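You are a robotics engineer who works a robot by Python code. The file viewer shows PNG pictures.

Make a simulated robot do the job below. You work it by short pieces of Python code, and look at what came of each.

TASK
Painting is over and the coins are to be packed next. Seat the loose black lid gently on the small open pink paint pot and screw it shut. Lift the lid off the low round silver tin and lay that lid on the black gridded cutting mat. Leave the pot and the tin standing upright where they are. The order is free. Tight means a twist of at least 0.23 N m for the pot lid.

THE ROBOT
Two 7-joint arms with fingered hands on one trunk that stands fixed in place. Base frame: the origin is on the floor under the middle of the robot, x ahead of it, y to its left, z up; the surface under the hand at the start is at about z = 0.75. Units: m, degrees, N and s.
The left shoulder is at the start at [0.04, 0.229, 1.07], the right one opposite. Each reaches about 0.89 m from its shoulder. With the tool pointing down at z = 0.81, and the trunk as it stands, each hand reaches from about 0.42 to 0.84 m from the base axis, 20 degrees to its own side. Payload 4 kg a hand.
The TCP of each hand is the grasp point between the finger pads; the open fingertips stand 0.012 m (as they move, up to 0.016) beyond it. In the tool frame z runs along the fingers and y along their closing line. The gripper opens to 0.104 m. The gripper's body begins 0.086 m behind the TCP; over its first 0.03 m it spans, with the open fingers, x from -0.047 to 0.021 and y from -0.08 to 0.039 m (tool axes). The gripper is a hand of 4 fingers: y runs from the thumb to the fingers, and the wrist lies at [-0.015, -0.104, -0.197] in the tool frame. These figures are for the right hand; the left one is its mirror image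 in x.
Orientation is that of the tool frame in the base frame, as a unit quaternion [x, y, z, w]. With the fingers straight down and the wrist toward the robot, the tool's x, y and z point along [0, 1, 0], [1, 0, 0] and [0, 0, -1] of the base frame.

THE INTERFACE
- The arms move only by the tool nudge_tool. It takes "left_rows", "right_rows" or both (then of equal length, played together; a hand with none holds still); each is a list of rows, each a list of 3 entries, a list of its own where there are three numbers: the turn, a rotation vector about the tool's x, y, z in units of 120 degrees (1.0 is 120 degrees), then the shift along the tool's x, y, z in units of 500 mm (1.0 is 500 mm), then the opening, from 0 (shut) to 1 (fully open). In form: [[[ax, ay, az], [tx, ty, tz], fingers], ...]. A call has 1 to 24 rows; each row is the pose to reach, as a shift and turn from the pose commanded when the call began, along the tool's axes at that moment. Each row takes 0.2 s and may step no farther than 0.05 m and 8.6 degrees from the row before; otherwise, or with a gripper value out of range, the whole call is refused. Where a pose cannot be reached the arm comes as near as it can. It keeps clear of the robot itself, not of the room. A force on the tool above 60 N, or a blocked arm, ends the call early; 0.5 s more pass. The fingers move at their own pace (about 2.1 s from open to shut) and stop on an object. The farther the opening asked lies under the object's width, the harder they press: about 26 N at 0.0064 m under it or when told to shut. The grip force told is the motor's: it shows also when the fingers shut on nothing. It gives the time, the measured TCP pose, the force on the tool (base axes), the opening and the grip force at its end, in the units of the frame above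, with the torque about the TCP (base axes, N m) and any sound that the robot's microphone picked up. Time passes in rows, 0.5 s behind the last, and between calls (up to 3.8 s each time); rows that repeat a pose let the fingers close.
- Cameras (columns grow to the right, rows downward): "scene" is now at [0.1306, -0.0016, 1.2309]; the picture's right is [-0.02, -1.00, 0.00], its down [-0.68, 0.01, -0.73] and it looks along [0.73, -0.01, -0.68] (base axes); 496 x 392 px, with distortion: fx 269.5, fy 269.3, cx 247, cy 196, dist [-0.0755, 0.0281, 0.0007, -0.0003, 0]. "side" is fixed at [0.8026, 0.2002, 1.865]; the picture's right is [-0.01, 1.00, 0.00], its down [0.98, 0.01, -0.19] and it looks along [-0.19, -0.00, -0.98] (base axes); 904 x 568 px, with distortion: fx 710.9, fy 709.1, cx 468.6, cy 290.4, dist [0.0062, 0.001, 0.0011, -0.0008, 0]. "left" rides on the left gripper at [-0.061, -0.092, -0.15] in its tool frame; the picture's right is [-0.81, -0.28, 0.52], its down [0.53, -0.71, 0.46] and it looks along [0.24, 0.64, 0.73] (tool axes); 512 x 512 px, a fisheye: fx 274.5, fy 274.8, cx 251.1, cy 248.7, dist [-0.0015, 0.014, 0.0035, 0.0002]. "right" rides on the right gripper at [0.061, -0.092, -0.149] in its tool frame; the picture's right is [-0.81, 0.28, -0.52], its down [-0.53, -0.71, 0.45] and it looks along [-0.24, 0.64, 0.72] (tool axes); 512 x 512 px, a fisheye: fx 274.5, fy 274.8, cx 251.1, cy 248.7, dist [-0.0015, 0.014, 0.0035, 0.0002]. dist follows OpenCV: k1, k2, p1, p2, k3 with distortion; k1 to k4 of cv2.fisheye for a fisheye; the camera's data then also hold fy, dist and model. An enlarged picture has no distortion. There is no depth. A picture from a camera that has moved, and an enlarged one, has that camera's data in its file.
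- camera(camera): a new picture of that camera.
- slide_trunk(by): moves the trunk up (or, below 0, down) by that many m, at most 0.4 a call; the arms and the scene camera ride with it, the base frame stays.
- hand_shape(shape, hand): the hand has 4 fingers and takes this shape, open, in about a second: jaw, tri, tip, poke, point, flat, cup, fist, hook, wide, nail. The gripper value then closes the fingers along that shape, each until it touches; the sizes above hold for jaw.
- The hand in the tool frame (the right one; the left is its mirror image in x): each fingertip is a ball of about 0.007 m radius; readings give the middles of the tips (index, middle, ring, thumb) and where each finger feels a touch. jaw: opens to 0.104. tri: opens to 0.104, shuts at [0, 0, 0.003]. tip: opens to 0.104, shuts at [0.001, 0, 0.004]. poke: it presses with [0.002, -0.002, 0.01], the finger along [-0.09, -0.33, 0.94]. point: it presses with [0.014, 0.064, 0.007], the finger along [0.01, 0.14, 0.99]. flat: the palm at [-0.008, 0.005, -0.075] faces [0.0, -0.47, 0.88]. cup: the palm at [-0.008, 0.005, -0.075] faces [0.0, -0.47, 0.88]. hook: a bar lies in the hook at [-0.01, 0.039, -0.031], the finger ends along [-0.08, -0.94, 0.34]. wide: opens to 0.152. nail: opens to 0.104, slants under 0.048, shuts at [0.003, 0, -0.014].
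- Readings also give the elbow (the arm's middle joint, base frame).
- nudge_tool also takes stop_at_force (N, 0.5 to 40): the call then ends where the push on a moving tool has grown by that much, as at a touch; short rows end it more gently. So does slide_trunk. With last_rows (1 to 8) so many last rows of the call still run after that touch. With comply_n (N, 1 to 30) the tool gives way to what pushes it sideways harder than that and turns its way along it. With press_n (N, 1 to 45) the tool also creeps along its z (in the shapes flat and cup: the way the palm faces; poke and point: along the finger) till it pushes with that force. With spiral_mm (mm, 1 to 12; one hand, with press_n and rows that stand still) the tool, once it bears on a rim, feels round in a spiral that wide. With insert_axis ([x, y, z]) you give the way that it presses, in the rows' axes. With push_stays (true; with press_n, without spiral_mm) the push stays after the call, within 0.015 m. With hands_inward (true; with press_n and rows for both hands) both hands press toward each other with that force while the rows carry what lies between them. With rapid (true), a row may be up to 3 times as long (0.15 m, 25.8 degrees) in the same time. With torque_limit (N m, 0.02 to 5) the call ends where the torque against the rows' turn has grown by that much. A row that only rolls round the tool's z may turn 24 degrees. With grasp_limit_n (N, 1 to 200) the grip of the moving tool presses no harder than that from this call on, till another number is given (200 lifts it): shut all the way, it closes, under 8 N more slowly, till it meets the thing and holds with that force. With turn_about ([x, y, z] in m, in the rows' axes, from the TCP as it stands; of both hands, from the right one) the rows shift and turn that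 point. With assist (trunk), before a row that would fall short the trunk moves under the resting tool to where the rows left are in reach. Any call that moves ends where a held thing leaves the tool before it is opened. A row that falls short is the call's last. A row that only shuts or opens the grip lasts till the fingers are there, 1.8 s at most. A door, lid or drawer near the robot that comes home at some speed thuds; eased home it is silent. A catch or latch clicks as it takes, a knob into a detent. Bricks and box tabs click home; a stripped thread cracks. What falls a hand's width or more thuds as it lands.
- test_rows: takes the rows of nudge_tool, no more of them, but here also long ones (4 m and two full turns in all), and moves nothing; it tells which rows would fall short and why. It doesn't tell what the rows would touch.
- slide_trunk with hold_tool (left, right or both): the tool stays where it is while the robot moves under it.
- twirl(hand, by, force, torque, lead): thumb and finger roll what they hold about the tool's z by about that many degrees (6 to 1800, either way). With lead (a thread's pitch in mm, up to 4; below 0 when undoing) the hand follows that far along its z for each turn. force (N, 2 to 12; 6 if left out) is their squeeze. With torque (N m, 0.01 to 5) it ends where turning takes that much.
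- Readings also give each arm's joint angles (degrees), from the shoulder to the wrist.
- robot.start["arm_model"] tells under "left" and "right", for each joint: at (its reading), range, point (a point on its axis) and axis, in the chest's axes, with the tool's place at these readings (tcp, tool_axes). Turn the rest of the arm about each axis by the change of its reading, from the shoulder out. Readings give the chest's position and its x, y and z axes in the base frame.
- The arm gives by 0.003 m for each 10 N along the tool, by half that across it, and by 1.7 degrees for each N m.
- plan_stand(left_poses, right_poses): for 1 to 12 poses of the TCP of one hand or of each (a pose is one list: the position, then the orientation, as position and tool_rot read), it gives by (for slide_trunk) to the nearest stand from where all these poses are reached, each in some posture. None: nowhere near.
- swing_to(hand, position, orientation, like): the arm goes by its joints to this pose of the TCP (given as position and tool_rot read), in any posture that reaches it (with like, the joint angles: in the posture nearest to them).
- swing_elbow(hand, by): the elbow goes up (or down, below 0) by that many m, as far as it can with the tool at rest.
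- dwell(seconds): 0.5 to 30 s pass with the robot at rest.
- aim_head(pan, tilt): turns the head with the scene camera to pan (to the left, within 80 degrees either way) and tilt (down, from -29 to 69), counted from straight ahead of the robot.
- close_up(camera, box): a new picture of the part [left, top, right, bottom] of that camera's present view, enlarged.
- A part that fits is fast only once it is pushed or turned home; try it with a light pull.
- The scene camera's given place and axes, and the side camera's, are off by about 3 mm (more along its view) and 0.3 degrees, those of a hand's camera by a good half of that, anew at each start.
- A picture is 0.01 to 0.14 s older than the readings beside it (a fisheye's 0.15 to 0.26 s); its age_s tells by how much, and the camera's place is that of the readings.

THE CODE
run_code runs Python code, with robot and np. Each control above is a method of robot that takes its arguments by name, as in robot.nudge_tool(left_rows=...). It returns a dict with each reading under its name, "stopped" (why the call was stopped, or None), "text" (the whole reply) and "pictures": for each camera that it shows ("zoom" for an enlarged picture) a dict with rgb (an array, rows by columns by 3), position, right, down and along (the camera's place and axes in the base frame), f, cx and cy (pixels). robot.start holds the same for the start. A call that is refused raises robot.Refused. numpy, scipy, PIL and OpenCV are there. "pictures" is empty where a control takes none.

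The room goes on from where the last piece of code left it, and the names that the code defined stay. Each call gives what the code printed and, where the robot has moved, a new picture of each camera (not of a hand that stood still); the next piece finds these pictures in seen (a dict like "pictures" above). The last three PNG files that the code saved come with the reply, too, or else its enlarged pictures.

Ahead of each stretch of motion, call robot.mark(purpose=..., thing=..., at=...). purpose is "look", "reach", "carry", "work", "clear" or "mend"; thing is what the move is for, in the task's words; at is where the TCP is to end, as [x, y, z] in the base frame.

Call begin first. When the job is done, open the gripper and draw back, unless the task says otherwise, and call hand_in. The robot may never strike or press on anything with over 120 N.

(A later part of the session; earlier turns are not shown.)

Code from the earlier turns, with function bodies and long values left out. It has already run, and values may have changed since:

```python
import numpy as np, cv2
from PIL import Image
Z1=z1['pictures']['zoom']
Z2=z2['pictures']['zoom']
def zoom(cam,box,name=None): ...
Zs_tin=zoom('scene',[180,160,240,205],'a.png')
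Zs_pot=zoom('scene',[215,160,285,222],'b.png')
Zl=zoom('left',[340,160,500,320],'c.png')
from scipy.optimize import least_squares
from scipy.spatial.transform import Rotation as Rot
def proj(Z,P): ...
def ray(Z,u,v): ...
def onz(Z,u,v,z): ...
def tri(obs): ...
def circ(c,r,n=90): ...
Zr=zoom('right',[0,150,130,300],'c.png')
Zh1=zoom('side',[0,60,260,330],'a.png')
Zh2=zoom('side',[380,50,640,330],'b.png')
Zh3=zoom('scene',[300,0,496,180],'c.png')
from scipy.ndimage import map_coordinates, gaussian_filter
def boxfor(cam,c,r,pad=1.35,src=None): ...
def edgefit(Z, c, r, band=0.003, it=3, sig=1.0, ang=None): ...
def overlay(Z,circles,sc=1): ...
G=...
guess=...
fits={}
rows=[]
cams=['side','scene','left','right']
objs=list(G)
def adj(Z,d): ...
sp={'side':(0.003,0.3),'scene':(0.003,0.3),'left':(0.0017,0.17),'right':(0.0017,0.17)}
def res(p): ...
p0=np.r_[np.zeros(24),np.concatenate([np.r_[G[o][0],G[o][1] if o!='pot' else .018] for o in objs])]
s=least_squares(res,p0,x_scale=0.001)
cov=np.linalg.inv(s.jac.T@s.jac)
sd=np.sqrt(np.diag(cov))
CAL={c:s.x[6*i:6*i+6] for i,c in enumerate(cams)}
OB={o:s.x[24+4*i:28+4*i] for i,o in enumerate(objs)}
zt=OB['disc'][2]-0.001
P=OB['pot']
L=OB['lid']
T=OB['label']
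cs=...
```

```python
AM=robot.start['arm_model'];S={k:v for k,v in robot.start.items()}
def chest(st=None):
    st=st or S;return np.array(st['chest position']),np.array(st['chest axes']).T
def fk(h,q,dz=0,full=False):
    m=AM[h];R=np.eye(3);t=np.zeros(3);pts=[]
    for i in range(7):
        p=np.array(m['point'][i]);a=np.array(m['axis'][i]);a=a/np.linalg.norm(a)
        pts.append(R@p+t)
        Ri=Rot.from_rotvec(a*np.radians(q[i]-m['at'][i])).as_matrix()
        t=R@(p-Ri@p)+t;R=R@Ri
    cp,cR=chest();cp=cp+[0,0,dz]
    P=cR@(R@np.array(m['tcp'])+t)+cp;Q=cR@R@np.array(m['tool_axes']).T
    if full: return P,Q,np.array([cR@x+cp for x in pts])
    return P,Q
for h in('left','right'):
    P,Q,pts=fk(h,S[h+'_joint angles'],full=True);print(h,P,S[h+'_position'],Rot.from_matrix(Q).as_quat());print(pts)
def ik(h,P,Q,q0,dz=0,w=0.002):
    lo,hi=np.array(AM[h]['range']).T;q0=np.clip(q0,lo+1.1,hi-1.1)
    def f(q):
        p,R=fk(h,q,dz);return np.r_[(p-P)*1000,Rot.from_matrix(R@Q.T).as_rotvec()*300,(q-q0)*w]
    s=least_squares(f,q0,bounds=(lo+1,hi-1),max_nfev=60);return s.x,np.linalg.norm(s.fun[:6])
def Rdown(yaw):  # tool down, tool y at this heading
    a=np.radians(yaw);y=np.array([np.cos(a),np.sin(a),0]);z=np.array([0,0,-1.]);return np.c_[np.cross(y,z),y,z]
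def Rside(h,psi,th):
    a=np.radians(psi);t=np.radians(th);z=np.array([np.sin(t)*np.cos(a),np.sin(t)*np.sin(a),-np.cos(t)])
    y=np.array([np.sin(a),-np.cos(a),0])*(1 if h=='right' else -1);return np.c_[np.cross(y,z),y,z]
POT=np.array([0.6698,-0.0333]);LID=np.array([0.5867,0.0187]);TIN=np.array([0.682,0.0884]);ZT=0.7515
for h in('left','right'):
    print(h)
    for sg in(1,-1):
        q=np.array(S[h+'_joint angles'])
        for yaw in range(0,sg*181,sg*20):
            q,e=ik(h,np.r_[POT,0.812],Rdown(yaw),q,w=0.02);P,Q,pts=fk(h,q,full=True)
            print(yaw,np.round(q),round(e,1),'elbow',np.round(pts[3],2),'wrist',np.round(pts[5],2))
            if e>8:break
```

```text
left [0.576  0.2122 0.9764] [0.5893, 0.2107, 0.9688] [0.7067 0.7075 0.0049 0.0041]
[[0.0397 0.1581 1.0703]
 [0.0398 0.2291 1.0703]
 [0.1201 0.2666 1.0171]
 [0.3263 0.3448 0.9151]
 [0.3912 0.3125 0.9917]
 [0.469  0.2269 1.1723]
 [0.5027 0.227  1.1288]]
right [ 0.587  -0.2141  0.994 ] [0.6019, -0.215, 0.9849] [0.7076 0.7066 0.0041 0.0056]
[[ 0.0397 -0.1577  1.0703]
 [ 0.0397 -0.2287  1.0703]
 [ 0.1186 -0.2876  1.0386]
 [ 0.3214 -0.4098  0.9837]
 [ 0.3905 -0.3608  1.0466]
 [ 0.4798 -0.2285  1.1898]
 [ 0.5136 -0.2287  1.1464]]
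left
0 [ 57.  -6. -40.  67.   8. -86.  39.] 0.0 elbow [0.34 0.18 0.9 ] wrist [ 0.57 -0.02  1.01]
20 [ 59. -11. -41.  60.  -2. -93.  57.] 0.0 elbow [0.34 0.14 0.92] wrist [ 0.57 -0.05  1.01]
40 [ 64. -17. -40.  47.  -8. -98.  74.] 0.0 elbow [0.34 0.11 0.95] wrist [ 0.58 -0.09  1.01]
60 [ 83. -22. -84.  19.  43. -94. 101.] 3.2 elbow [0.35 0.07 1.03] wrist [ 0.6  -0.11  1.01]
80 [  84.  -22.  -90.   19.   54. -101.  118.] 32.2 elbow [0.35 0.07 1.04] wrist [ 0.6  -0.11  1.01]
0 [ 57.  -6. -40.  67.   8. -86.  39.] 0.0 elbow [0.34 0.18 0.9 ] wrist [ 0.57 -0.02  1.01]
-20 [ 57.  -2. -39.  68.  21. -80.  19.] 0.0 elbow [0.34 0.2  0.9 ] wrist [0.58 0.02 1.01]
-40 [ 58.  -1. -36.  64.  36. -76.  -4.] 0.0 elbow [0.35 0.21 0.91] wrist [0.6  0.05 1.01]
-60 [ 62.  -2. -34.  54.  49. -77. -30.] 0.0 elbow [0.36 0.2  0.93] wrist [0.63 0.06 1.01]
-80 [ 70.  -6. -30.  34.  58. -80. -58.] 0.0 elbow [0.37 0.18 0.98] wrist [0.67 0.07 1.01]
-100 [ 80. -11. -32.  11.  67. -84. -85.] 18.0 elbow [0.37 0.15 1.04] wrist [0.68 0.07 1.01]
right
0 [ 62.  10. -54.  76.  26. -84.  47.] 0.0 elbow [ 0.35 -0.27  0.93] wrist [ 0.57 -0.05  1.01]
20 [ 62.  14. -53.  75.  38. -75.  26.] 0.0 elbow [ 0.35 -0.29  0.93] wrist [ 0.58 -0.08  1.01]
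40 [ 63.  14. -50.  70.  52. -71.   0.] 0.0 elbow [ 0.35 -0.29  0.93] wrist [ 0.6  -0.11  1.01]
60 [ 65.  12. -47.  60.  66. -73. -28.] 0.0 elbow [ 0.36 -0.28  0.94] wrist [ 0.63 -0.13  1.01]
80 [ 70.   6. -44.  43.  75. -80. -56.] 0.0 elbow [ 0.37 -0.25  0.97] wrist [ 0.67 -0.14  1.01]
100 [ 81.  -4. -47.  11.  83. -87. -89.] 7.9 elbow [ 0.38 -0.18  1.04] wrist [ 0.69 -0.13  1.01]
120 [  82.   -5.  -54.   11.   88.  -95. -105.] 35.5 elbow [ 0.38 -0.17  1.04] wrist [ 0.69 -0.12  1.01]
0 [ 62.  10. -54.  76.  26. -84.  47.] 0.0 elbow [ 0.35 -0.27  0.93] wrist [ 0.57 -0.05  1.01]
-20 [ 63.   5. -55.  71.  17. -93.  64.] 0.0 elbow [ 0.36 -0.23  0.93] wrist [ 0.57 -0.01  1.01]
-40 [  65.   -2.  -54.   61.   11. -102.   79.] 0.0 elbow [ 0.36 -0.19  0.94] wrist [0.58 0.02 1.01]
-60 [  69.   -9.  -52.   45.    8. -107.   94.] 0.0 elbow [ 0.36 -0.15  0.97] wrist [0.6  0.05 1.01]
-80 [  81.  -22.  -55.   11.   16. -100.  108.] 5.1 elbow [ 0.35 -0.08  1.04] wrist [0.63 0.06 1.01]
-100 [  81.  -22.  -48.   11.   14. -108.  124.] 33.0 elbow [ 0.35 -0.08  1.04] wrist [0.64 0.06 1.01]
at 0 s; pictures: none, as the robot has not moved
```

```python
def seg(a,b,ra,rb,n): return [np.r_[np.array(a)+(np.array(b)-np.array(a))*t,ra+(rb-ra)*t] for t in np.linspace(0,1,n)]
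def handmodel(h,gap=0.06,shape='tri'):
    s=[];g=gap/2+0.007
    for i,x in enumerate((0.008,-0.011,-0.030)):
        gg=g if (i==0 or (shape=='tri' and i==1) or shape=='jaw') else 0.06
        if shape=='tip' and i>0:
            s+=seg([x,0.035,-0.07],[x,0.03,-0.025],.009,.009,4)+seg([x,0.03,-0.025],[x,-0.005,-0.035],.009,.008,4)
        else:
            s+=seg([x,0.035,-0.07],[x,gg*.5+.033,-0.035],.009,.009,4)+seg([x,gg*.5+.033,-0.035],[x,gg,0.004],.009,.007,5)
    s+=seg([0,-0.035,-0.09],[0,-g*.6-0.022,-0.04],.02,.011,5)+seg([0,-g*.6-0.022,-0.04],[0,-g,0.003],.010,.007,5)
    for x in(0.004,-0.013,-0.03): s+=seg([x,0.025,-0.08],[x,-0.04,-0.115],.017,.02,5)
    s+=seg([-0.015,-0.055,-0.133],[-0.015,-0.104,-0.197],.04,.048,4)
    s+=seg([0.02,-0.07,-0.14],[0.066,-0.10,-0.16],.008,.02,3)
    s=np.array(s)
    if h=='left': s[:,0]*=-1
    return s
def spheres(h,P,Q,pts,gap,shape):
    m=handmodel(h,gap,shape);w=np.c_[m[:,:3]@Q.T+P,m[:,3]]
    e,wr=pts[3],pts[5]
    arm=seg(wr,wr+(e-wr)*.25,.045,.05,3)+seg(wr+(e-wr)*.45,wr+(e-wr)*.6,.078,.078,2)+seg(wr+(e-wr)*.8,e,.055,.055,2)+seg(e,pts[1],.05,.06,5)
    return np.vstack([w,arm])
def clear(A,B):
    d=np.linalg.norm(A[:,None,:3]-B[None,:,:3],axis=2)-A[:,None,3]-B[None,:,3]
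    i,j=np.unravel_index(d.argmin(),d.shape);return d[i,j],i,j
Zside=adj(robot.start['pictures']['side'],CAL['side'])
OBST=[]
def addbox(px,hgt):
    c=np.array([onz(Zside,u,v,ZT+hgt) for u,v in px])
    for a in np.linspace(0,1,8):
        for b in np.linspace(0,1,8):
            p=(1-a)*((1-b)*c[0]+b*c[1])+a*((1-b)*c[3]+b*c[2]);OBST.append(np.r_[p,0.001]);OBST.append(np.r_[p[:2],ZT+hgt/2,0.001])
    return c
print('sponge',addbox([(198,261),(260,259),(261,299),(199,302)],0.032))
print('block',addbox([(211,320),(238,323),(226,382),(199,378)],0.025))
gun=[onz(Zside,327,373,ZT+0.025),onz(Zside,300,510,ZT+0.025)];print('gun',gun)
OBST+=seg(gun[0],gun[0]+(gun[1]-gun[0])*.25,.008,.017,5)+seg(gun[0]+(gun[1]-gun[0])*.3,gun[1],.025,.025,8)
TINS=[np.r_[p,0.001] for z in(0.01,0.02,0.031) for p in circ([*TIN,ZT+z],0.042,24)]
OBST=np.array(OBST);TINS=np.array(TINS)
print('edge',onz(Zside,400,254,ZT))
for hold,turn,psis,yaws in(('right','left',(30,50,70,90),(40,20,0,-20,-40,-60,-80)),('left','right',(-20,-40,-60,-80),(80,60,40,20,0,-20,-40))):
    T_=[];q=np.array(S[turn+'_joint angles'])
    for y in yaws:
        q,e=ik(turn,np.r_[POT,0.808],Rdown(y),np.array(S[turn+'_joint angles']),w=0.02);P,Q,pts=fk(turn,q,full=True);T_.append(spheres(turn,P,Q,pts,0.07,'tri'))
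    print(hold,'holds; yaws',yaws)
    for psi in psis:
        for th in(50,60):
            q,e=ik(hold,np.r_[POT,ZT+0.02],Rside(hold,psi,th),np.array([45,20,-30,80,0,-40,0.]),w=0.02);P,Q,pts=fk(hold,q,full=True)
            A=spheres(hold,P,Q,pts,0.055,'tip');over=A[A[:,0]+A[:,3]>0.535]
            print(psi,th,np.round(q),round(e,1),'table',round((over[:,2]-over[:,3]).min()-ZT,3),'obst',round(clear(A,np.vstack([OBST,TINS]))[0],3),[int(1000*clear(A,B)[0]) for B in T_])
im=[]
for Z,cam,h in((Zh1,'side','right'),(Zh3,'scene','right'),(Zh2,'side','left')):
    Y=adj(Z,CAL[cam]);I=Z['rgb'].copy();Q=Rot.from_quat(S[h+'_tool_rot']).as_matrix();P=np.array(S[h+'_position'])
    m=handmodel(h,0.104,'jaw');w=m[:,:3]@Q.T+P
    for p,r in zip(w,m[:,3]):
        u,v=proj(Y,p)[0];cv2.circle(I,(int(u),int(v)),int(r*Z['f']/((p-Z['position'])@Z['along'])),(255,255,0),1)
    for u,v in proj(Y,np.array(S[h+'_fingertips'])@Q.T+P): cv2.circle(I,(int(round(u)),int(round(v))),2,(255,0,0),-1)
    im.append(I)
Image.fromarray(im[0][:,:450]).resize((900,1142)).save('a.png');Image.fromarray(im[1]).resize((992,776)).save('b.png')
```

```text
sponge [[ 0.5534 -0.2194  0.7835]
 [ 0.5495 -0.1234  0.7835]
 [ 0.6129 -0.1179  0.7835]
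 [ 0.6182 -0.2127  0.7835]]
block [[ 0.6451 -0.1948  0.7765]
 [ 0.6495 -0.153   0.7765]
 [ 0.74   -0.1649  0.7765]
 [ 0.7342 -0.2062  0.7765]]
gun [array([ 0.7255, -0.0127,  0.7765]), array([ 0.926 , -0.0432,  0.7765])]
edge [0.5322 0.091  0.7515]
right holds; yaws (40, 20, 0, -20, -40, -60, -80)
30 50 [ 22. -22. -11.  88. -43. -60.  91.] 0.0 table 0.004 obst 0.01 [-28, -25, -7, -4, 0, -2, -5]
30 60 [ 17. -22. -10.  89. -45. -48.  98.] 0.0 table -0.002 obst 0.003 [-7, -4, 2, 0, 5, 1, 0]
50 50 [ 22. -22.  -1.  92. -16. -55.  57.] 0.0 table 0.004 obst 0.008 [-4, -1, -4, 0, -2, -5, -4]
50 60 [ 18. -22.   2.  92.  -8. -45.  55.] 0.0 table -0.002 obst -0.007 [4, 2, 0, 5, 1, 0, 0]
70 50 [ 27.  -6.  -6.  88.  15. -59.  44.] 0.0 table 0.004 obst 0.013 [-1, -4, 0, -2, -5, -4, -11]
70 60 [ 24.  -5.  -5.  87.  25. -50.  42.] 0.0 table -0.002 obst -0.004 [2, 0, 5, 1, 0, 0, -4]
90 50 [ 35.   3. -11.  76.  44. -61.  25.] 0.0 table 0.004 obst 0.01 [-4, 0, -2, -5, -4, -11, -11]
90 60 [ 34.   3.  -7.  73.  54. -58.  20.] 0.0 table -0.002 obst 0.001 [0, 5, 1, 0, 0, -4, -11]
left holds; yaws (80, 60, 40, 20, 0, -20, -40)
-20 50 [ 30. -22. -26.  72. -52. -74. 119.] 0.0 table 0.004 obst 0.022 [-3, 1, -4, -4, -17, -32, -33]
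-20 60 [ 27. -19. -29.  74. -57. -67. 129.] 0.0 table -0.002 obst 0.02 [0, 4, 2, 0, 7, -4, -7]
-40 50 [ 24. -22. -16.  84. -37. -58.  88.] 0.0 table 0.004 obst 0.012 [-5, -3, 1, -4, -4, 0, -13]
-40 60 [ 19. -22. -14.  85. -38. -46.  93.] 0.0 table -0.002 obst 0.013 [0, 0, 4, 2, 0, 7, -8]
-60 50 [ 25. -21.  -6.  86.  -9. -54.  55.] 0.0 table 0.004 obst 0.002 [-9, -5, -3, 1, -4, -4, 0]
-60 60 [ 21. -22.  -2.  86.  -0. -45.  50.] 0.0 table -0.002 obst -0.01 [-2, 0, 0, 4, 2, 0, 7]
-80 50 [ 32.  -7. -12.  80.  22. -57.  39.] 0.0 table 0.004 obst -0.0 [-11, -9, -5, -3, 1, -4, -4]
-80 60 [ 29.  -6. -11.  78.  33. -49.  36.] 0.0 table -0.002 obst -0.009 [-6, -2, 0, 0, 4, 2, 0]
at 0 s; pictures: a.png, b.png
```

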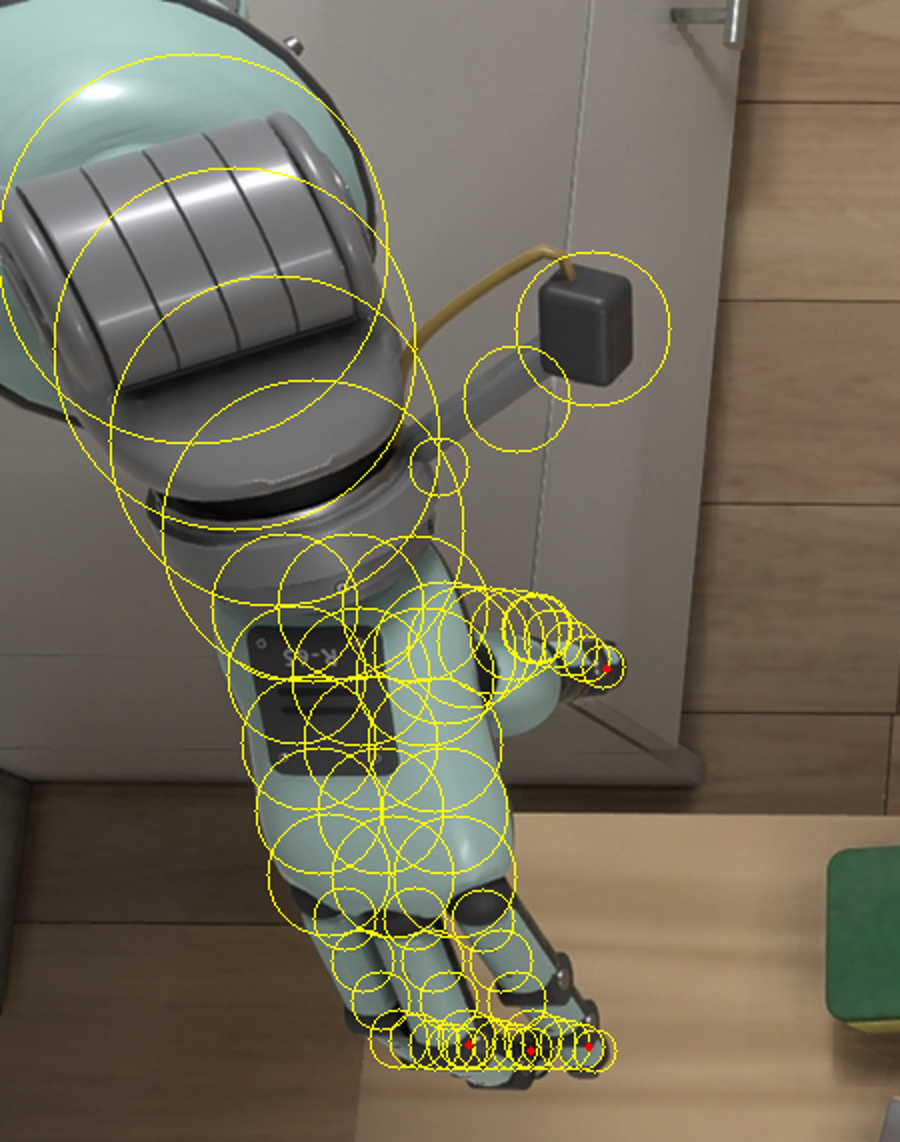

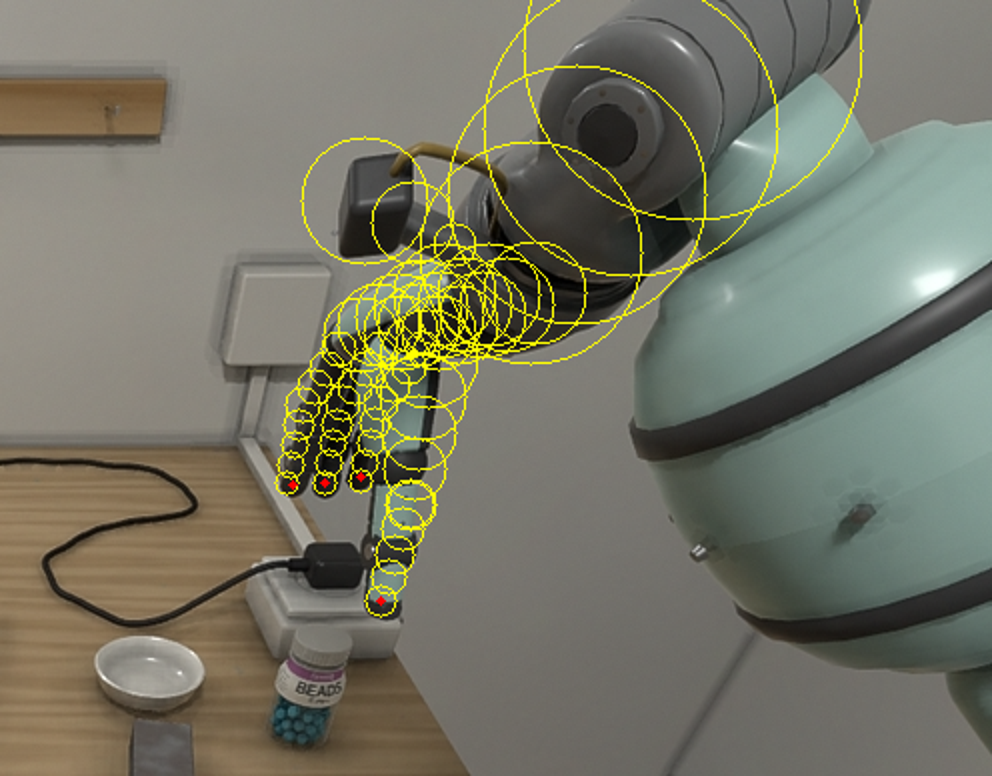

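```python
def show(r,keys=None):
    print(r['text'])
    S.update({k:v for k,v in r.items() if k not in('pictures',)})
robot.mark(purpose='reach',thing='pink paint pot',at=[0.6698,-0.0333,0.771])
r=robot.hand_shape(shape='tip',hand='right');show(r)
robot.mark(purpose='reach',thing='loose black lid',at=[0.5867,0.0187,0.765])
r=robot.hand_shape(shape='tri',hand='left');show(r)
Za=zoom('scene',[325,50,405,150],'a.png')
Zb=zoom('side',[40,180,180,330],'b.png')
Zc=zoom('scene',[90,60,170,165],'c.png')
```

```text
clock: 0.9
left_position: [0.5891, 0.2108, 0.9677]
left_tool_rot: [0.707, 0.707, 0.0, -0.002]
left_ft_force: [-1.0, 0.4, 0.0]
left_moment: [-0.02, 0.03, -0.01]
left_finger_gap: 0.1037
left_finger_force: 0.1
left_shape: jaw
left_fingertips: [[-0.0063, 0.0579, 0.0035], [0.0114, 0.059, 0.0039], [0.0285, 0.0603, -0.0003], [0.0, -0.0585, 0.002]]
left_joint angles: [56.5, 21.3, -19.1, 107.3, 28.7, -116.5, 26.4]
left_elbow: [0.3254, 0.344, 0.914]
right_position: [0.6014, -0.2151, 0.985]
right_tool_rot: [0.707, 0.708, -0.002, 0.001]
right_ft_force: [0.4, -0.1, 0.5]
right_moment: [0.01, 0.01, 0.0]
right_finger_gap: 0.1033
right_finger_force: 0.0
right_shape: tip
right_fingertips: [[0.0007, 0.0578, 0.0027], [-0.0089, -0.0027, -0.0429], [-0.0249, -0.0067, -0.0507], [0.0008, -0.059, 0.0029]]
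right_joint angles: [68.2, 34.7, -37.1, 103.7, 46.4, -106.0, 39.8]
right_elbow: [0.323, -0.4094, 0.9833]
trunk travel left (down, up): [-0.275, 0.232]
chest position: [0.0143, 0.0002, 1.0699]
chest axes: [[0.9999, -0.0002, -0.0137], [0.0002, 1.0, 0.0], [0.0137, 0.0, 0.9999]]
head pan, tilt: [-1.1, 41.9]
clock: 1.8
left_position: [0.5891, 0.2108, 0.9677]
left_tool_rot: [0.707, 0.707, 0.0, -0.002]
left_ft_force: [0.0, -0.2, -0.6]
left_moment: [-0.01, 0.01, 0.0]
left_finger_gap: 0.102
left_finger_force: 0.1
left_shape: tri
left_fingertips: [[-0.009, 0.0576, 0.0027], [0.0096, 0.0583, 0.0042], [0.0251, -0.0071, -0.0517], [0.0, -0.0585, 0.002]]
left_joint angles: [56.5, 21.3, -19.1, 107.3, 28.7, -116.5, 26.4]
left_elbow: [0.3254, 0.344, 0.914]
right_position: [0.6014, -0.215, 0.9849]
right_tool_rot: [0.707, 0.708, -0.002, 0.001]
right_ft_force: [-0.2, -0.6, -0.4]
right_moment: [0.0, -0.03, -0.02]
right_finger_gap: 0.1038
right_finger_force: 0.1
right_shape: tip
right_fingertips: [[0.0012, 0.0584, 0.0021], [-0.0086, -0.0025, -0.0478], [-0.0244, -0.0064, -0.0547], [0.0004, -0.0598, 0.0033]]
right_joint angles: [68.2, 34.7, -37.1, 103.7, 46.4, -106.0, 39.8]
right_elbow: [0.3191, -0.4122, 0.9848]
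trunk travel left (down, up): [-0.275, 0.232]
chest position: [0.0144, 0.0002, 1.0699]
chest axes: [[0.9999, -0.0002, -0.0137], [0.0002, 1.0, 0.0], [0.0137, 0.0, 0.9999]]
head pan, tilt: [-1.1, 41.9]
at 2 s; pictures: scene, side, a.png, b.png, c.png
```

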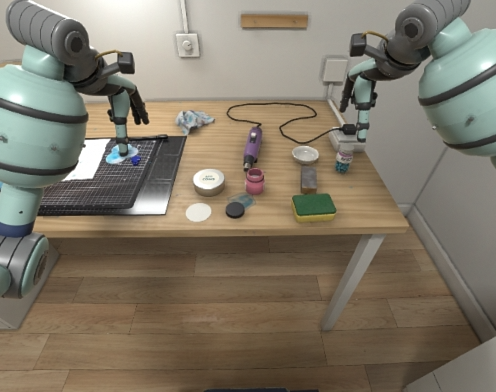

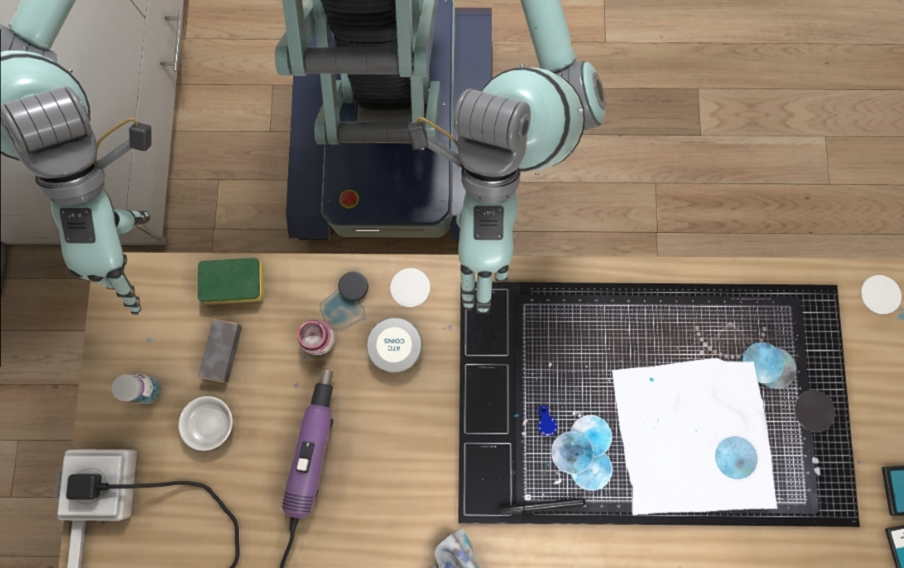

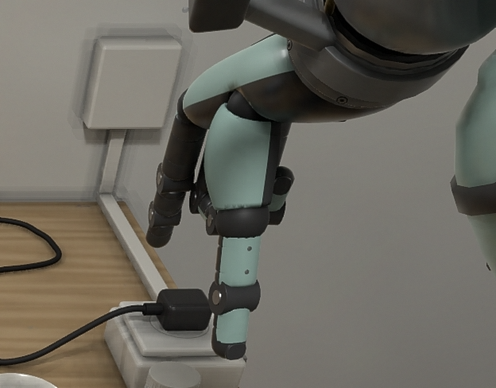

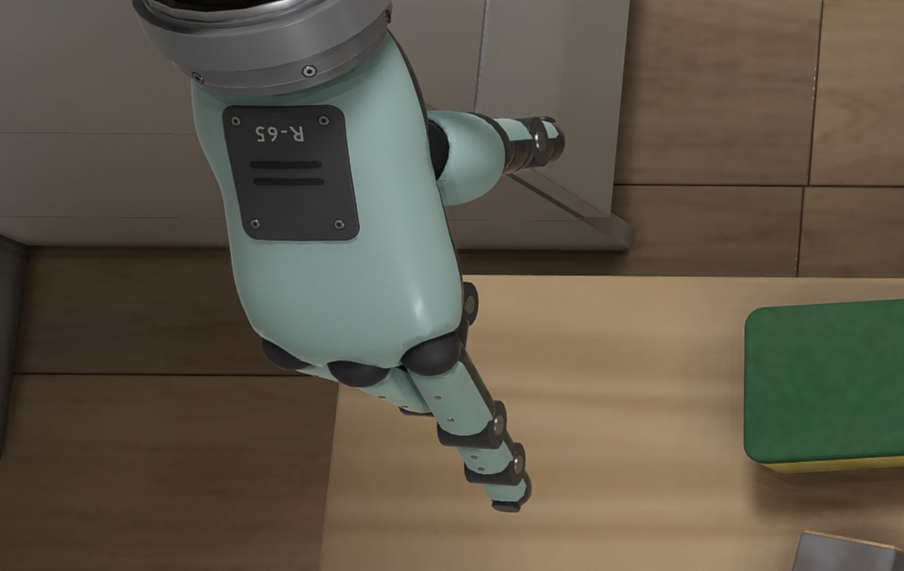

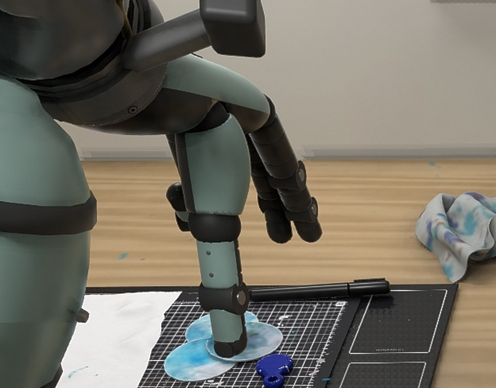

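```python
Ya=adj(Za,CAL['scene']);Yb=adj(Zb,CAL['side'])
def pose(h): return np.array(S[h+'_position']),Rot.from_quat(S[h+'_tool_rot']).as_matrix()
P,Q=pose('right')
for n,a,b in (('itip',(158,236),(510,493)),('iDIP',(166,210),(495,460)),('iPIP',(173,172),(472,420)),('iMCP',(194,108),(432,350)),('ttip',(229,345),(550,140)),('tIP',(236,295),(535,142)),('tMCP',(241,218),(505,145)),('tbase',(248,105),(430,150))):
    X,e=tri([(Ya,*a),(Yb,*b)]);print(n,Q.T@(X-P),np.round(e,4))
Zd=zoom('right',[190,160,400,410],'a.png');Ze=zoom('left',[100,160,320,410],'b.png')
```

```text
itip [-0.0013  0.0607  0.0052] [0.0002 0.0002]
iDIP [ 0.0013  0.0528 -0.0135] [0.0004 0.0004]
iPIP [ 0.0053  0.0444 -0.0381] [0.0003 0.0003]
iMCP [ 0.0088  0.0297 -0.0754] [0. 0.]
ttip [ 0.0005 -0.0607  0.0045] [0.001 0.001]
tIP [ 0.0036 -0.0542 -0.0175] [0.0031 0.0031]
tMCP [ 0.0083 -0.0439 -0.05  ] [0.0041 0.0041]
tbase [ 0.0103 -0.0282 -0.095 ] [0.0016 0.0016]
at 2 s; pictures: a.png, b.png
```

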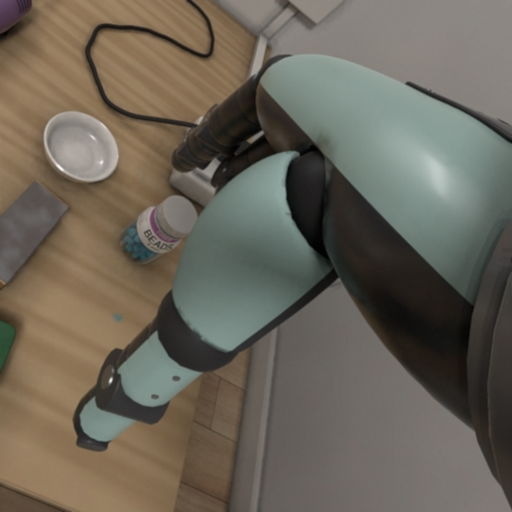

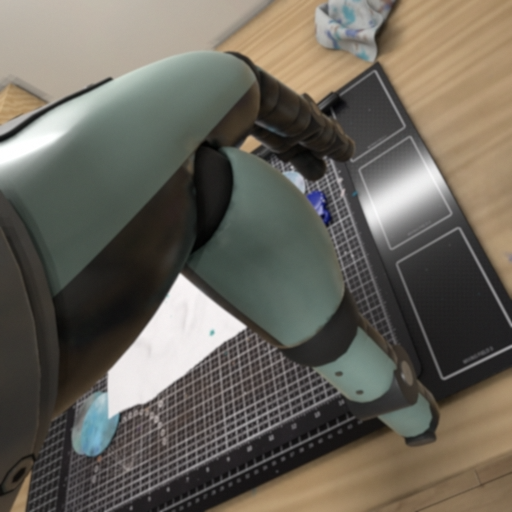

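```python
def handmodel(h,gap=0.06,shape='tri'):
    s=[];g=gap/2+0.007;k=(0.059-g)/0.027
    act={'tip':[0.001],'tri':[0.009,-0.009],'jaw':[0.006,-0.011,-0.028]}[shape]
    for i,xm in enumerate((0.011,-0.012,-0.035)):
        M=np.array([xm,0.026,-0.075])
        if i<len(act):
            x=act[i];A=[xm*.55+x*.45,0.044,-0.039];B=[xm*.25+x*.75,0.053-0.011*k,-0.0135];C=[x,g,0.004]
        else:
            x=(0,-0.009,-0.025)[i];A=[xm*.6+x*.4,0.022,-0.036];B=[xm*.2+x*.8,-0.003,-0.033];C=[x,-0.005,-0.05]
        s+=seg(M,A,.0105,.009,5)+seg(A,B,.009,.0085,4)+seg(B,C,.0085,.007,3)
    A=[0.004,-0.044+0.004*k,-0.05];B=[0.001,-0.054+0.013*k,-0.018]
    s+=seg([0.007,-0.026,-0.085],[0.005,-0.036,-0.065],.017,.016,3)+seg(A,B,.012,.009,5)+seg(B,[0,-g,0.003],.009,.007,3)
    for x in(0.006,-0.013,-0.032): s+=seg([x,0.02,-0.083],[x,-0.04,-0.115],.015,.018,5)
    s+=seg([-0.015,-0.055,-0.133],[-0.015,-0.104,-0.197],.037,.046,4)
    s+=seg([0.02,-0.07,-0.14],[0.064,-0.099,-0.157],.008,.018,3)
    s=np.array(s)
    if h=='left': s[:,0]*=-1
    return s
POTS=np.array([np.r_[p,0.001] for z,r in((0.005,.026),(0.017,.026),(0.029,.026),(0.042,.024),(0.056,.024)) for p in circ([*POT,ZT+z],r,24)])
for hold,turn,psis,yaws in(('right','left',(40,50,60,70,80),(40,20,0,-20,-40,-60,-80)),):
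    T_=[]
    for y in yaws:
        q,e=ik(turn,np.r_[POT,0.808],Rdown(y),np.array(S[turn+'_joint angles']),w=0.02);P,Q,pts=fk(turn,q,full=True);T_.append(spheres(turn,P,Q,pts,0.06,'tri'))
    print(hold,'holds; yaws',yaws)
    for psi in psis:
        for th in(50,55,60):
            q,e=ik(hold,np.r_[POT,ZT+0.021],Rside(hold,psi,th),np.array([45,20,-30,80,0,-40,0.]),w=0.02);P,Q,pts=fk(hold,q,full=True)
            A=spheres(hold,P,Q,pts,0.052,'tip');over=A[A[:,0]+A[:,3]>0.532]
            print(psi,th,np.round(q),round(e,1),'table',round((over[:,2]-over[:,3]).min()-ZT,3),'obst',round(clear(A,np.vstack([OBST,TINS]))[0],3),'pot',round(clear(A[12:36],POTS)[0],3),[int(1000*clear(A,B)[0]) for B in T_])
def rows_to(h,poses,base=None):
    P0,Q0=base or CMD[h]
    return [[list(map(float,Rot.from_matrix(Q0.T@Q).as_rotvec()/np.radians(120))),list(map(float,Q0.T@(np.array(P)-P0)/0.5)),float(g)] for P,Q,g in poses]
CMD={h:pose(h) for h in('left','right')}
for psi in(50,65):
    L=[(np.r_[LID,0.80],Rdown(0),.6),(np.r_[LID,0.763],Rdown(0),.6),(np.r_[POT,0.84],Rdown(30),.44),(np.r_[POT,0.808],Rdown(30),.44)]+[(np.r_[POT,0.808],Rdown(y),.44) for y in(10,-10,-30,-50,-70,-80)]
    Rh=Rside('right',psi,55);Ph=np.r_[POT,ZT+0.021]
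    R_=[(*CMD['right'],1),(Ph-0.1*Rh[:,2]+[0,-0.05,0.05],Rh,.8),(Ph-0.06*Rh[:,2],Rh,.8)]+[(Ph,Rh,.5)]*7
    print(psi,robot.test_rows(left_rows=rows_to('left',L),right_rows=rows_to('right',R_))['text'])
```

```text
right holds; yaws (40, 20, 0, -20, -40, -60, -80)
40 50 [ 21. -22.  -6.  91. -30. -56.  74.] 0.0 table 0.011 obst 0.008 pot -0.001 [-13, -4, -7, -3, 2, -3, -8]
40 55 [ 19. -22.  -5.  92. -29. -50.  76.] 0.0 table 0.007 obst 0.002 pot -0.002 [-3, 0, -2, -1, 4, -1, -4]
40 60 [ 17. -22.  -4.  92. -27. -44.  77.] 0.0 table 0.003 obst -0.003 pot -0.002 [-1, 3, 1, 1, 6, 0, 0]
50 50 [ 22. -22.  -1.  92. -16. -55.  57.] 0.0 table 0.011 obst 0.009 pot -0.001 [-3, -6, -5, -1, -1, -6, -9]
50 55 [ 20. -22.   1.  93. -12. -50.  56.] 0.0 table 0.007 obst 0.001 pot -0.002 [0, -2, -2, 1, 1, -2, -5]
50 60 [ 18. -22.   2.  93.  -8. -45.  55.] 0.0 table 0.003 obst -0.006 pot -0.002 [5, 1, 0, 3, 3, 0, -1]
60 50 [ 24. -14.  -3.  91.  -0. -58.  50.] 0.0 table 0.011 obst 0.011 pot -0.001 [-4, -7, -3, 2, -3, -8, -8]
60 55 [ 22. -14.  -1.  91.   4. -53.  49.] 0.0 table 0.007 obst 0.002 pot -0.002 [0, -2, -1, 4, -1, -4, -5]
60 60 [ 21. -14.  -0.  91.   9. -49.  47.] 0.0 table 0.003 obst -0.006 pot -0.002 [3, 1, 1, 6, 0, 0, -1]
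70 50 [ 27.  -6.  -6.  88.  15. -59.  44.] 0.0 table 0.011 obst 0.014 pot -0.001 [-6, -5, -1, -1, -6, -9, -9]
70 55 [ 25.  -6.  -5.  88.  20. -55.  43.] 0.0 table 0.007 obst 0.007 pot -0.002 [-2, -2, 1, 1, -2, -5, -5]
70 60 [ 24.  -5.  -5.  87.  25. -51.  42.] 0.0 table 0.003 obst -0.002 pot -0.002 [1, 0, 3, 3, 0, -1, 0]
80 50 [ 31.   0. -10.  83.  31. -59.  36.] 0.0 table 0.011 obst 0.017 pot -0.001 [-7, -3, 2, -3, -8, -8, -9]
80 55 [ 30.   1.  -9.  82.  36. -56.  35.] 0.0 table 0.007 obst 0.009 pot -0.002 [-2, -1, 4, -1, -4, -5, -6]
80 60 [ 29.   1.  -8.  81.  42. -52.  33.] 0.0 table 0.003 obst 0.001 pot -0.002 [1, 1, 6, 0, 0, -1, -1]
50 every row is in reach
left fingertips at the last pose, as now bent (base frame): [[0.67, -0.091, 0.806], [0.688, -0.089, 0.805], [0.692, -0.02, 0.86], [0.659, 0.026, 0.807]]
right fingertips at the last pose, as now bent (base frame): [[0.714, -0.068, 0.774], [0.638, -0.064, 0.793], [0.625, -0.073, 0.785], [0.624, 0.008, 0.773]]
65 every row is in reach
left fingertips at the last pose, as now bent (base frame): [[0.67, -0.091, 0.806], [0.688, -0.089, 0.805], [0.692, -0.02, 0.86], [0.659, 0.026, 0.807]]
right fingertips at the last pose, as now bent (base frame): [[0.722, -0.055, 0.774], [0.647, -0.071, 0.793], [0.637, -0.083, 0.785], [0.615, -0.005, 0.773]]
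at 2 s; pictures: scene, side
```

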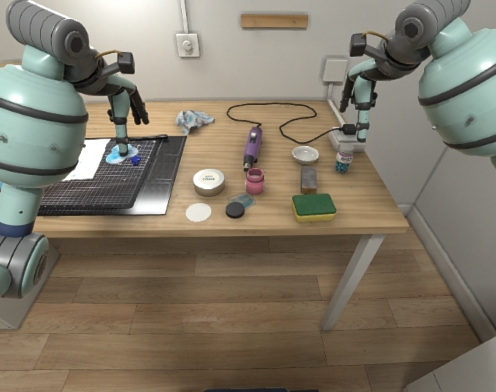

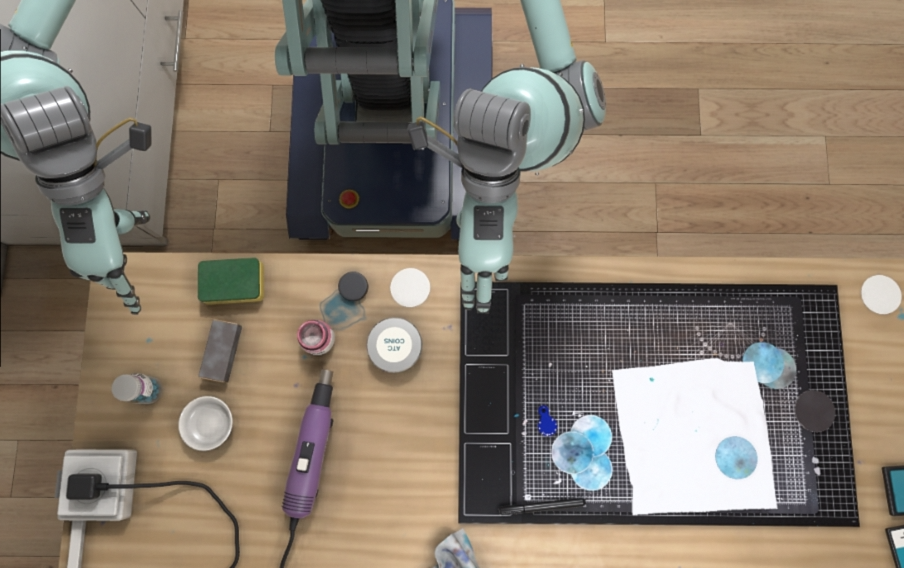

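```python
Zo1=zoom('scene',[280,155,350,230]);Zo2=zoom('side',[185,245,345,395]);Zo3=zoom('right',[75,240,215,395])
Image.fromarray(Zo1['rgb']).resize((992,776),Image.BICUBIC).save('a.png');Image.fromarray(Zo2['rgb']).save('b.png');Image.fromarray(Zo3['rgb']).save('c.png')
```

```text
at 2 s; pictures: a.png, b.png, c.png
```

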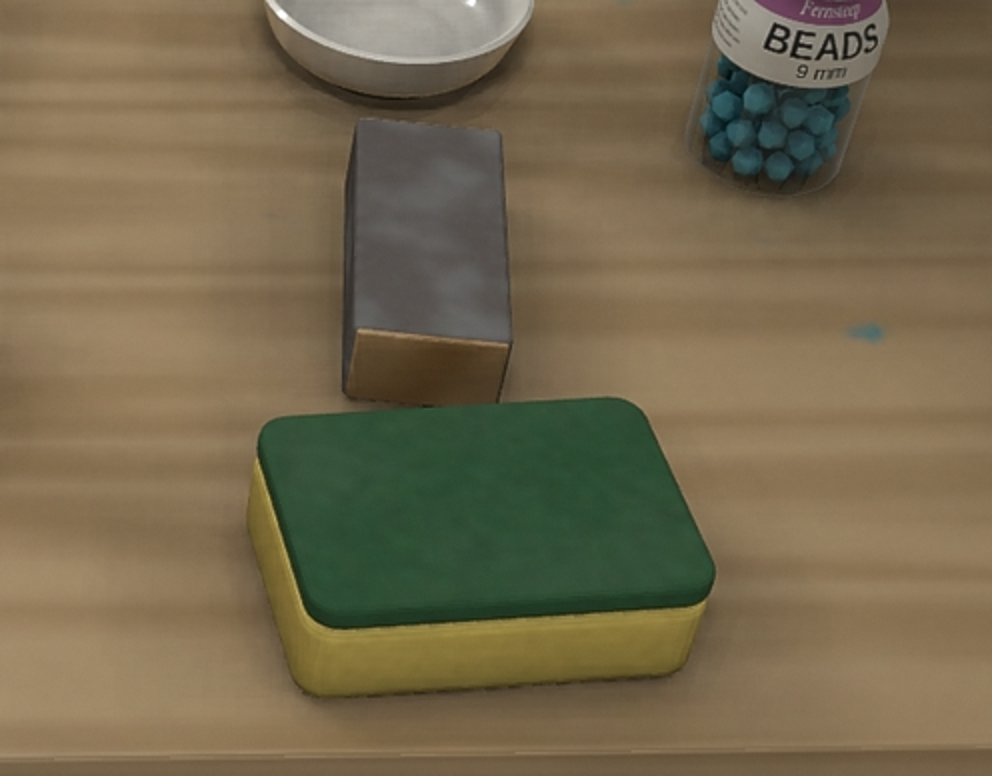

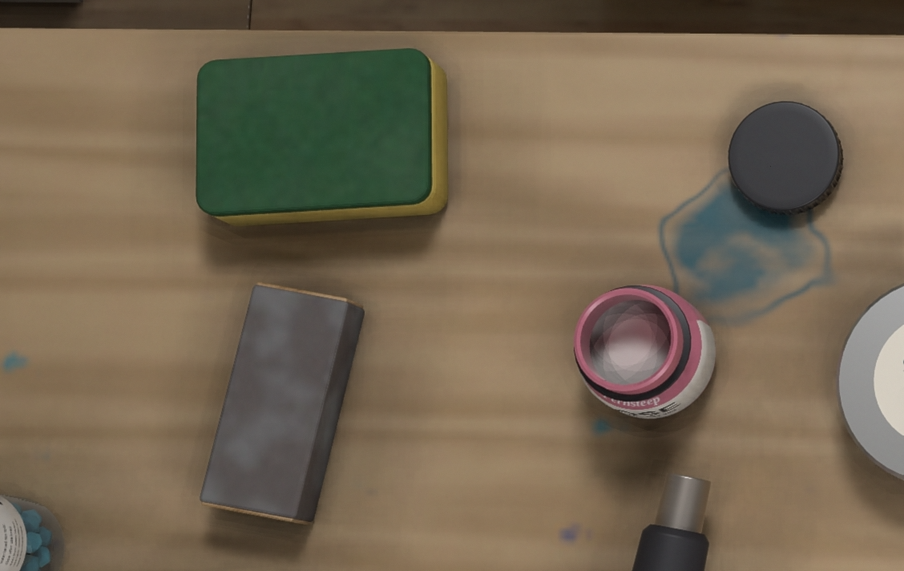

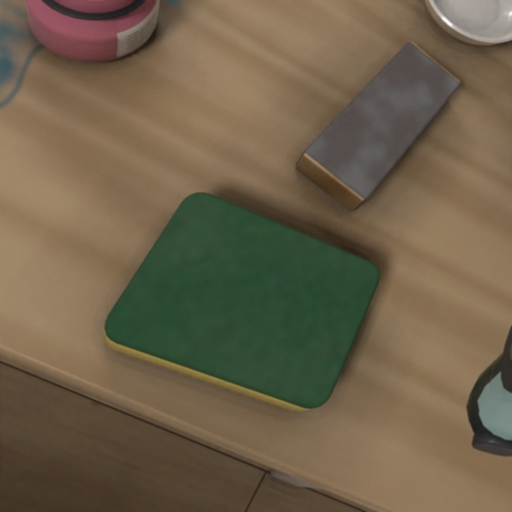

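```python
Y1=adj(Zo1,CAL['scene']);Y2=adj(Zo2,CAL['side'])
sp_=[tri([(Y1,a/2,b/2),(Y2,c,d)])[0] for a,b,c,d in((264,422,427,200),(632,400,202,208),(708,585,202,64),(313,608,426,53))]
bl_=[tri([(Y1,a/2,b/2),(Y2,c,d)])[0] for a,b,c,d in((358,120,296,521),(500,130,201,501),(511,343,257,284),(357,329,349,299))]
print(np.array(sp_),np.array(bl_))
OB2=[]
for c in(sp_,bl_):
    for a in np.linspace(0,1,14):
        for b in np.linspace(0,1,14):
            p=(1-a)*((1-b)*c[0]+b*c[1])+a*((1-b)*c[3]+b*c[2]);OB2.append(np.r_[p,0.001])
OB2+=seg(gun[0],gun[0]+(gun[1]-gun[0])*.25,.009,.017,5)
OB2=np.vstack([OB2,TINS])
def hs(h,P,Q,gap,shape):
    m=handmodel(h,gap,shape);return np.c_[m[:,:3]@Q.T+P,m[:,3]]
def holdpose(p):
    psi,th,hh,back,roll,pit=p
    Q=Rside('right',psi,th);d=np.array([np.cos(np.radians(psi)),np.sin(np.radians(psi)),0])
    Q=Rot.from_rotvec(d*np.radians(roll)).as_matrix()@Q
    return np.r_[POT,ZT+hh/1000]-Q[:,2]*0.003-d*back/1000,Q
POTS=np.array([np.r_[p,0.0] for z,r in((0.005,.026),(0.017,.026),(0.023,.026),(0.029,.026),(0.035,.023),(0.042,.0235),(0.05,.023),(0.056,.023)) for p in circ([*POT,ZT+z],r,48)])
def evalp(p,rel=range(-40,61,10),gap=0.05,zt=0.810):
    P,Q=holdpose(p);A=hs('right',P,Q,0.052,'tip');over=A[A[:,0]+A[:,3]>0.532]
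    return dict(table=1000*((over[:,2]-over[:,3]).min()-ZT),obst=1000*clear(A,OB2)[0],pot=1000*clear(A[12:36],POTS)[0],hand=np.array([1000*clear(A,hs('left',np.r_[POT,zt],Rdown(p[0]-90+y),gap,'tri'))[0] for y in rel]))
for p in([40,57,19,3,0,0],[60,55,18,3,0,0],[70,55,18,3,0,0],[80,55,17,4,0,0],[80,58,19,4,0,0],[90,58,19,4,0,0],[80,58,17,4,-8,0],[80,58,19,4,8,0],[70,58,18,4,-8,0],[60,58,18,4,-8,0],[30,58,19,4,0,0],[80,52,15,4,0,0]):
    e=evalp(p,rel=range(-70,81,10));print(p,{k:np.round(v,0).astype(int).tolist() for k,v in e.items()})
```

```text
[[ 0.61   -0.1236  0.7798]
 [ 0.6143 -0.2137  0.7812]
 [ 0.5541 -0.2176  0.7798]
 [ 0.5487 -0.1265  0.7801]] [[ 0.7399 -0.1698  0.7726]
 [ 0.7323 -0.2077  0.7742]
 [ 0.6442 -0.1919  0.7738]
 [ 0.6502 -0.154   0.7741]]
[40, 57, 19, 3, 0, 0] {'table': 5, 'obst': 3, 'pot': 4, 'hand': [3, 4, 3, 3, 5, 7, 7, 9, 12, 10, 8, 7, 7, 6, 8, 10]}
[60, 55, 18, 3, 0, 0] {'table': 6, 'obst': 5, 'pot': 4, 'hand': [1, 2, 1, 2, 4, 6, 7, 9, 12, 10, 8, 7, 5, 5, 6, 9]}
[70, 55, 18, 3, 0, 0] {'table': 6, 'obst': 8, 'pot': 4, 'hand': [1, 2, 1, 2, 4, 6, 7, 9, 12, 10, 8, 7, 5, 5, 6, 9]}
[80, 55, 17, 4, 0, 0] {'table': 5, 'obst': 11, 'pot': 5, 'hand': [3, 4, 2, 3, 5, 7, 8, 10, 13, 11, 9, 8, 6, 6, 7, 10]}
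[80, 58, 19, 4, 0, 0] {'table': 4, 'obst': 7, 'pot': 5, 'hand': [5, 6, 5, 5, 6, 8, 8, 10, 13, 11, 9, 8, 9, 8, 10, 11]}
[90, 58, 19, 4, 0, 0] {'table': 4, 'obst': 10, 'pot': 5, 'hand': [5, 6, 5, 5, 6, 8, 8, 10, 13, 11, 9, 8, 9, 8, 10, 11]}
[80, 58, 17, 4, -8, 0] {'table': 4, 'obst': -1, 'pot': 5, 'hand': [1, 2, 1, 2, 3, 3, 4, 6, 9, 13, 15, 15, 14, 14, 14, 13]}
[80, 58, 19, 4, 8, 0] {'table': 1, 'obst': 12, 'pot': 5, 'hand': [9, 11, 10, 10, 11, 13, 14, 13, 10, 7, 4, 3, 4, 3, 4, 7]}
[70, 58, 18, 4, -8, 0] {'table': 5, 'obst': -1, 'pot': 6, 'hand': [0, 2, 0, 1, 2, 3, 3, 5, 9, 12, 15, 14, 14, 14, 14, 12]}
[60, 58, 18, 4, -8, 0] {'table': 5, 'obst': -2, 'pot': 5, 'hand': [0, 2, 0, 1, 2, 3, 3, 5, 9, 12, 15, 14, 14, 14, 14, 12]}
[30, 58, 19, 4, 0, 0] {'table': 4, 'obst': 12, 'pot': 5, 'hand': [5, 6, 5, 5, 6, 8, 8, 10, 13, 11, 9, 8, 9, 8, 10, 11]}
[80, 52, 15, 4, 0, 0] {'table': 6, 'obst': 15, 'pot': 4, 'hand': [0, 2, 0, 1, 3, 5, 8, 10, 13, 11, 8, 7, 4, 4, 5, 8]}
at 2 s; pictures: none, as the robot has not moved
```

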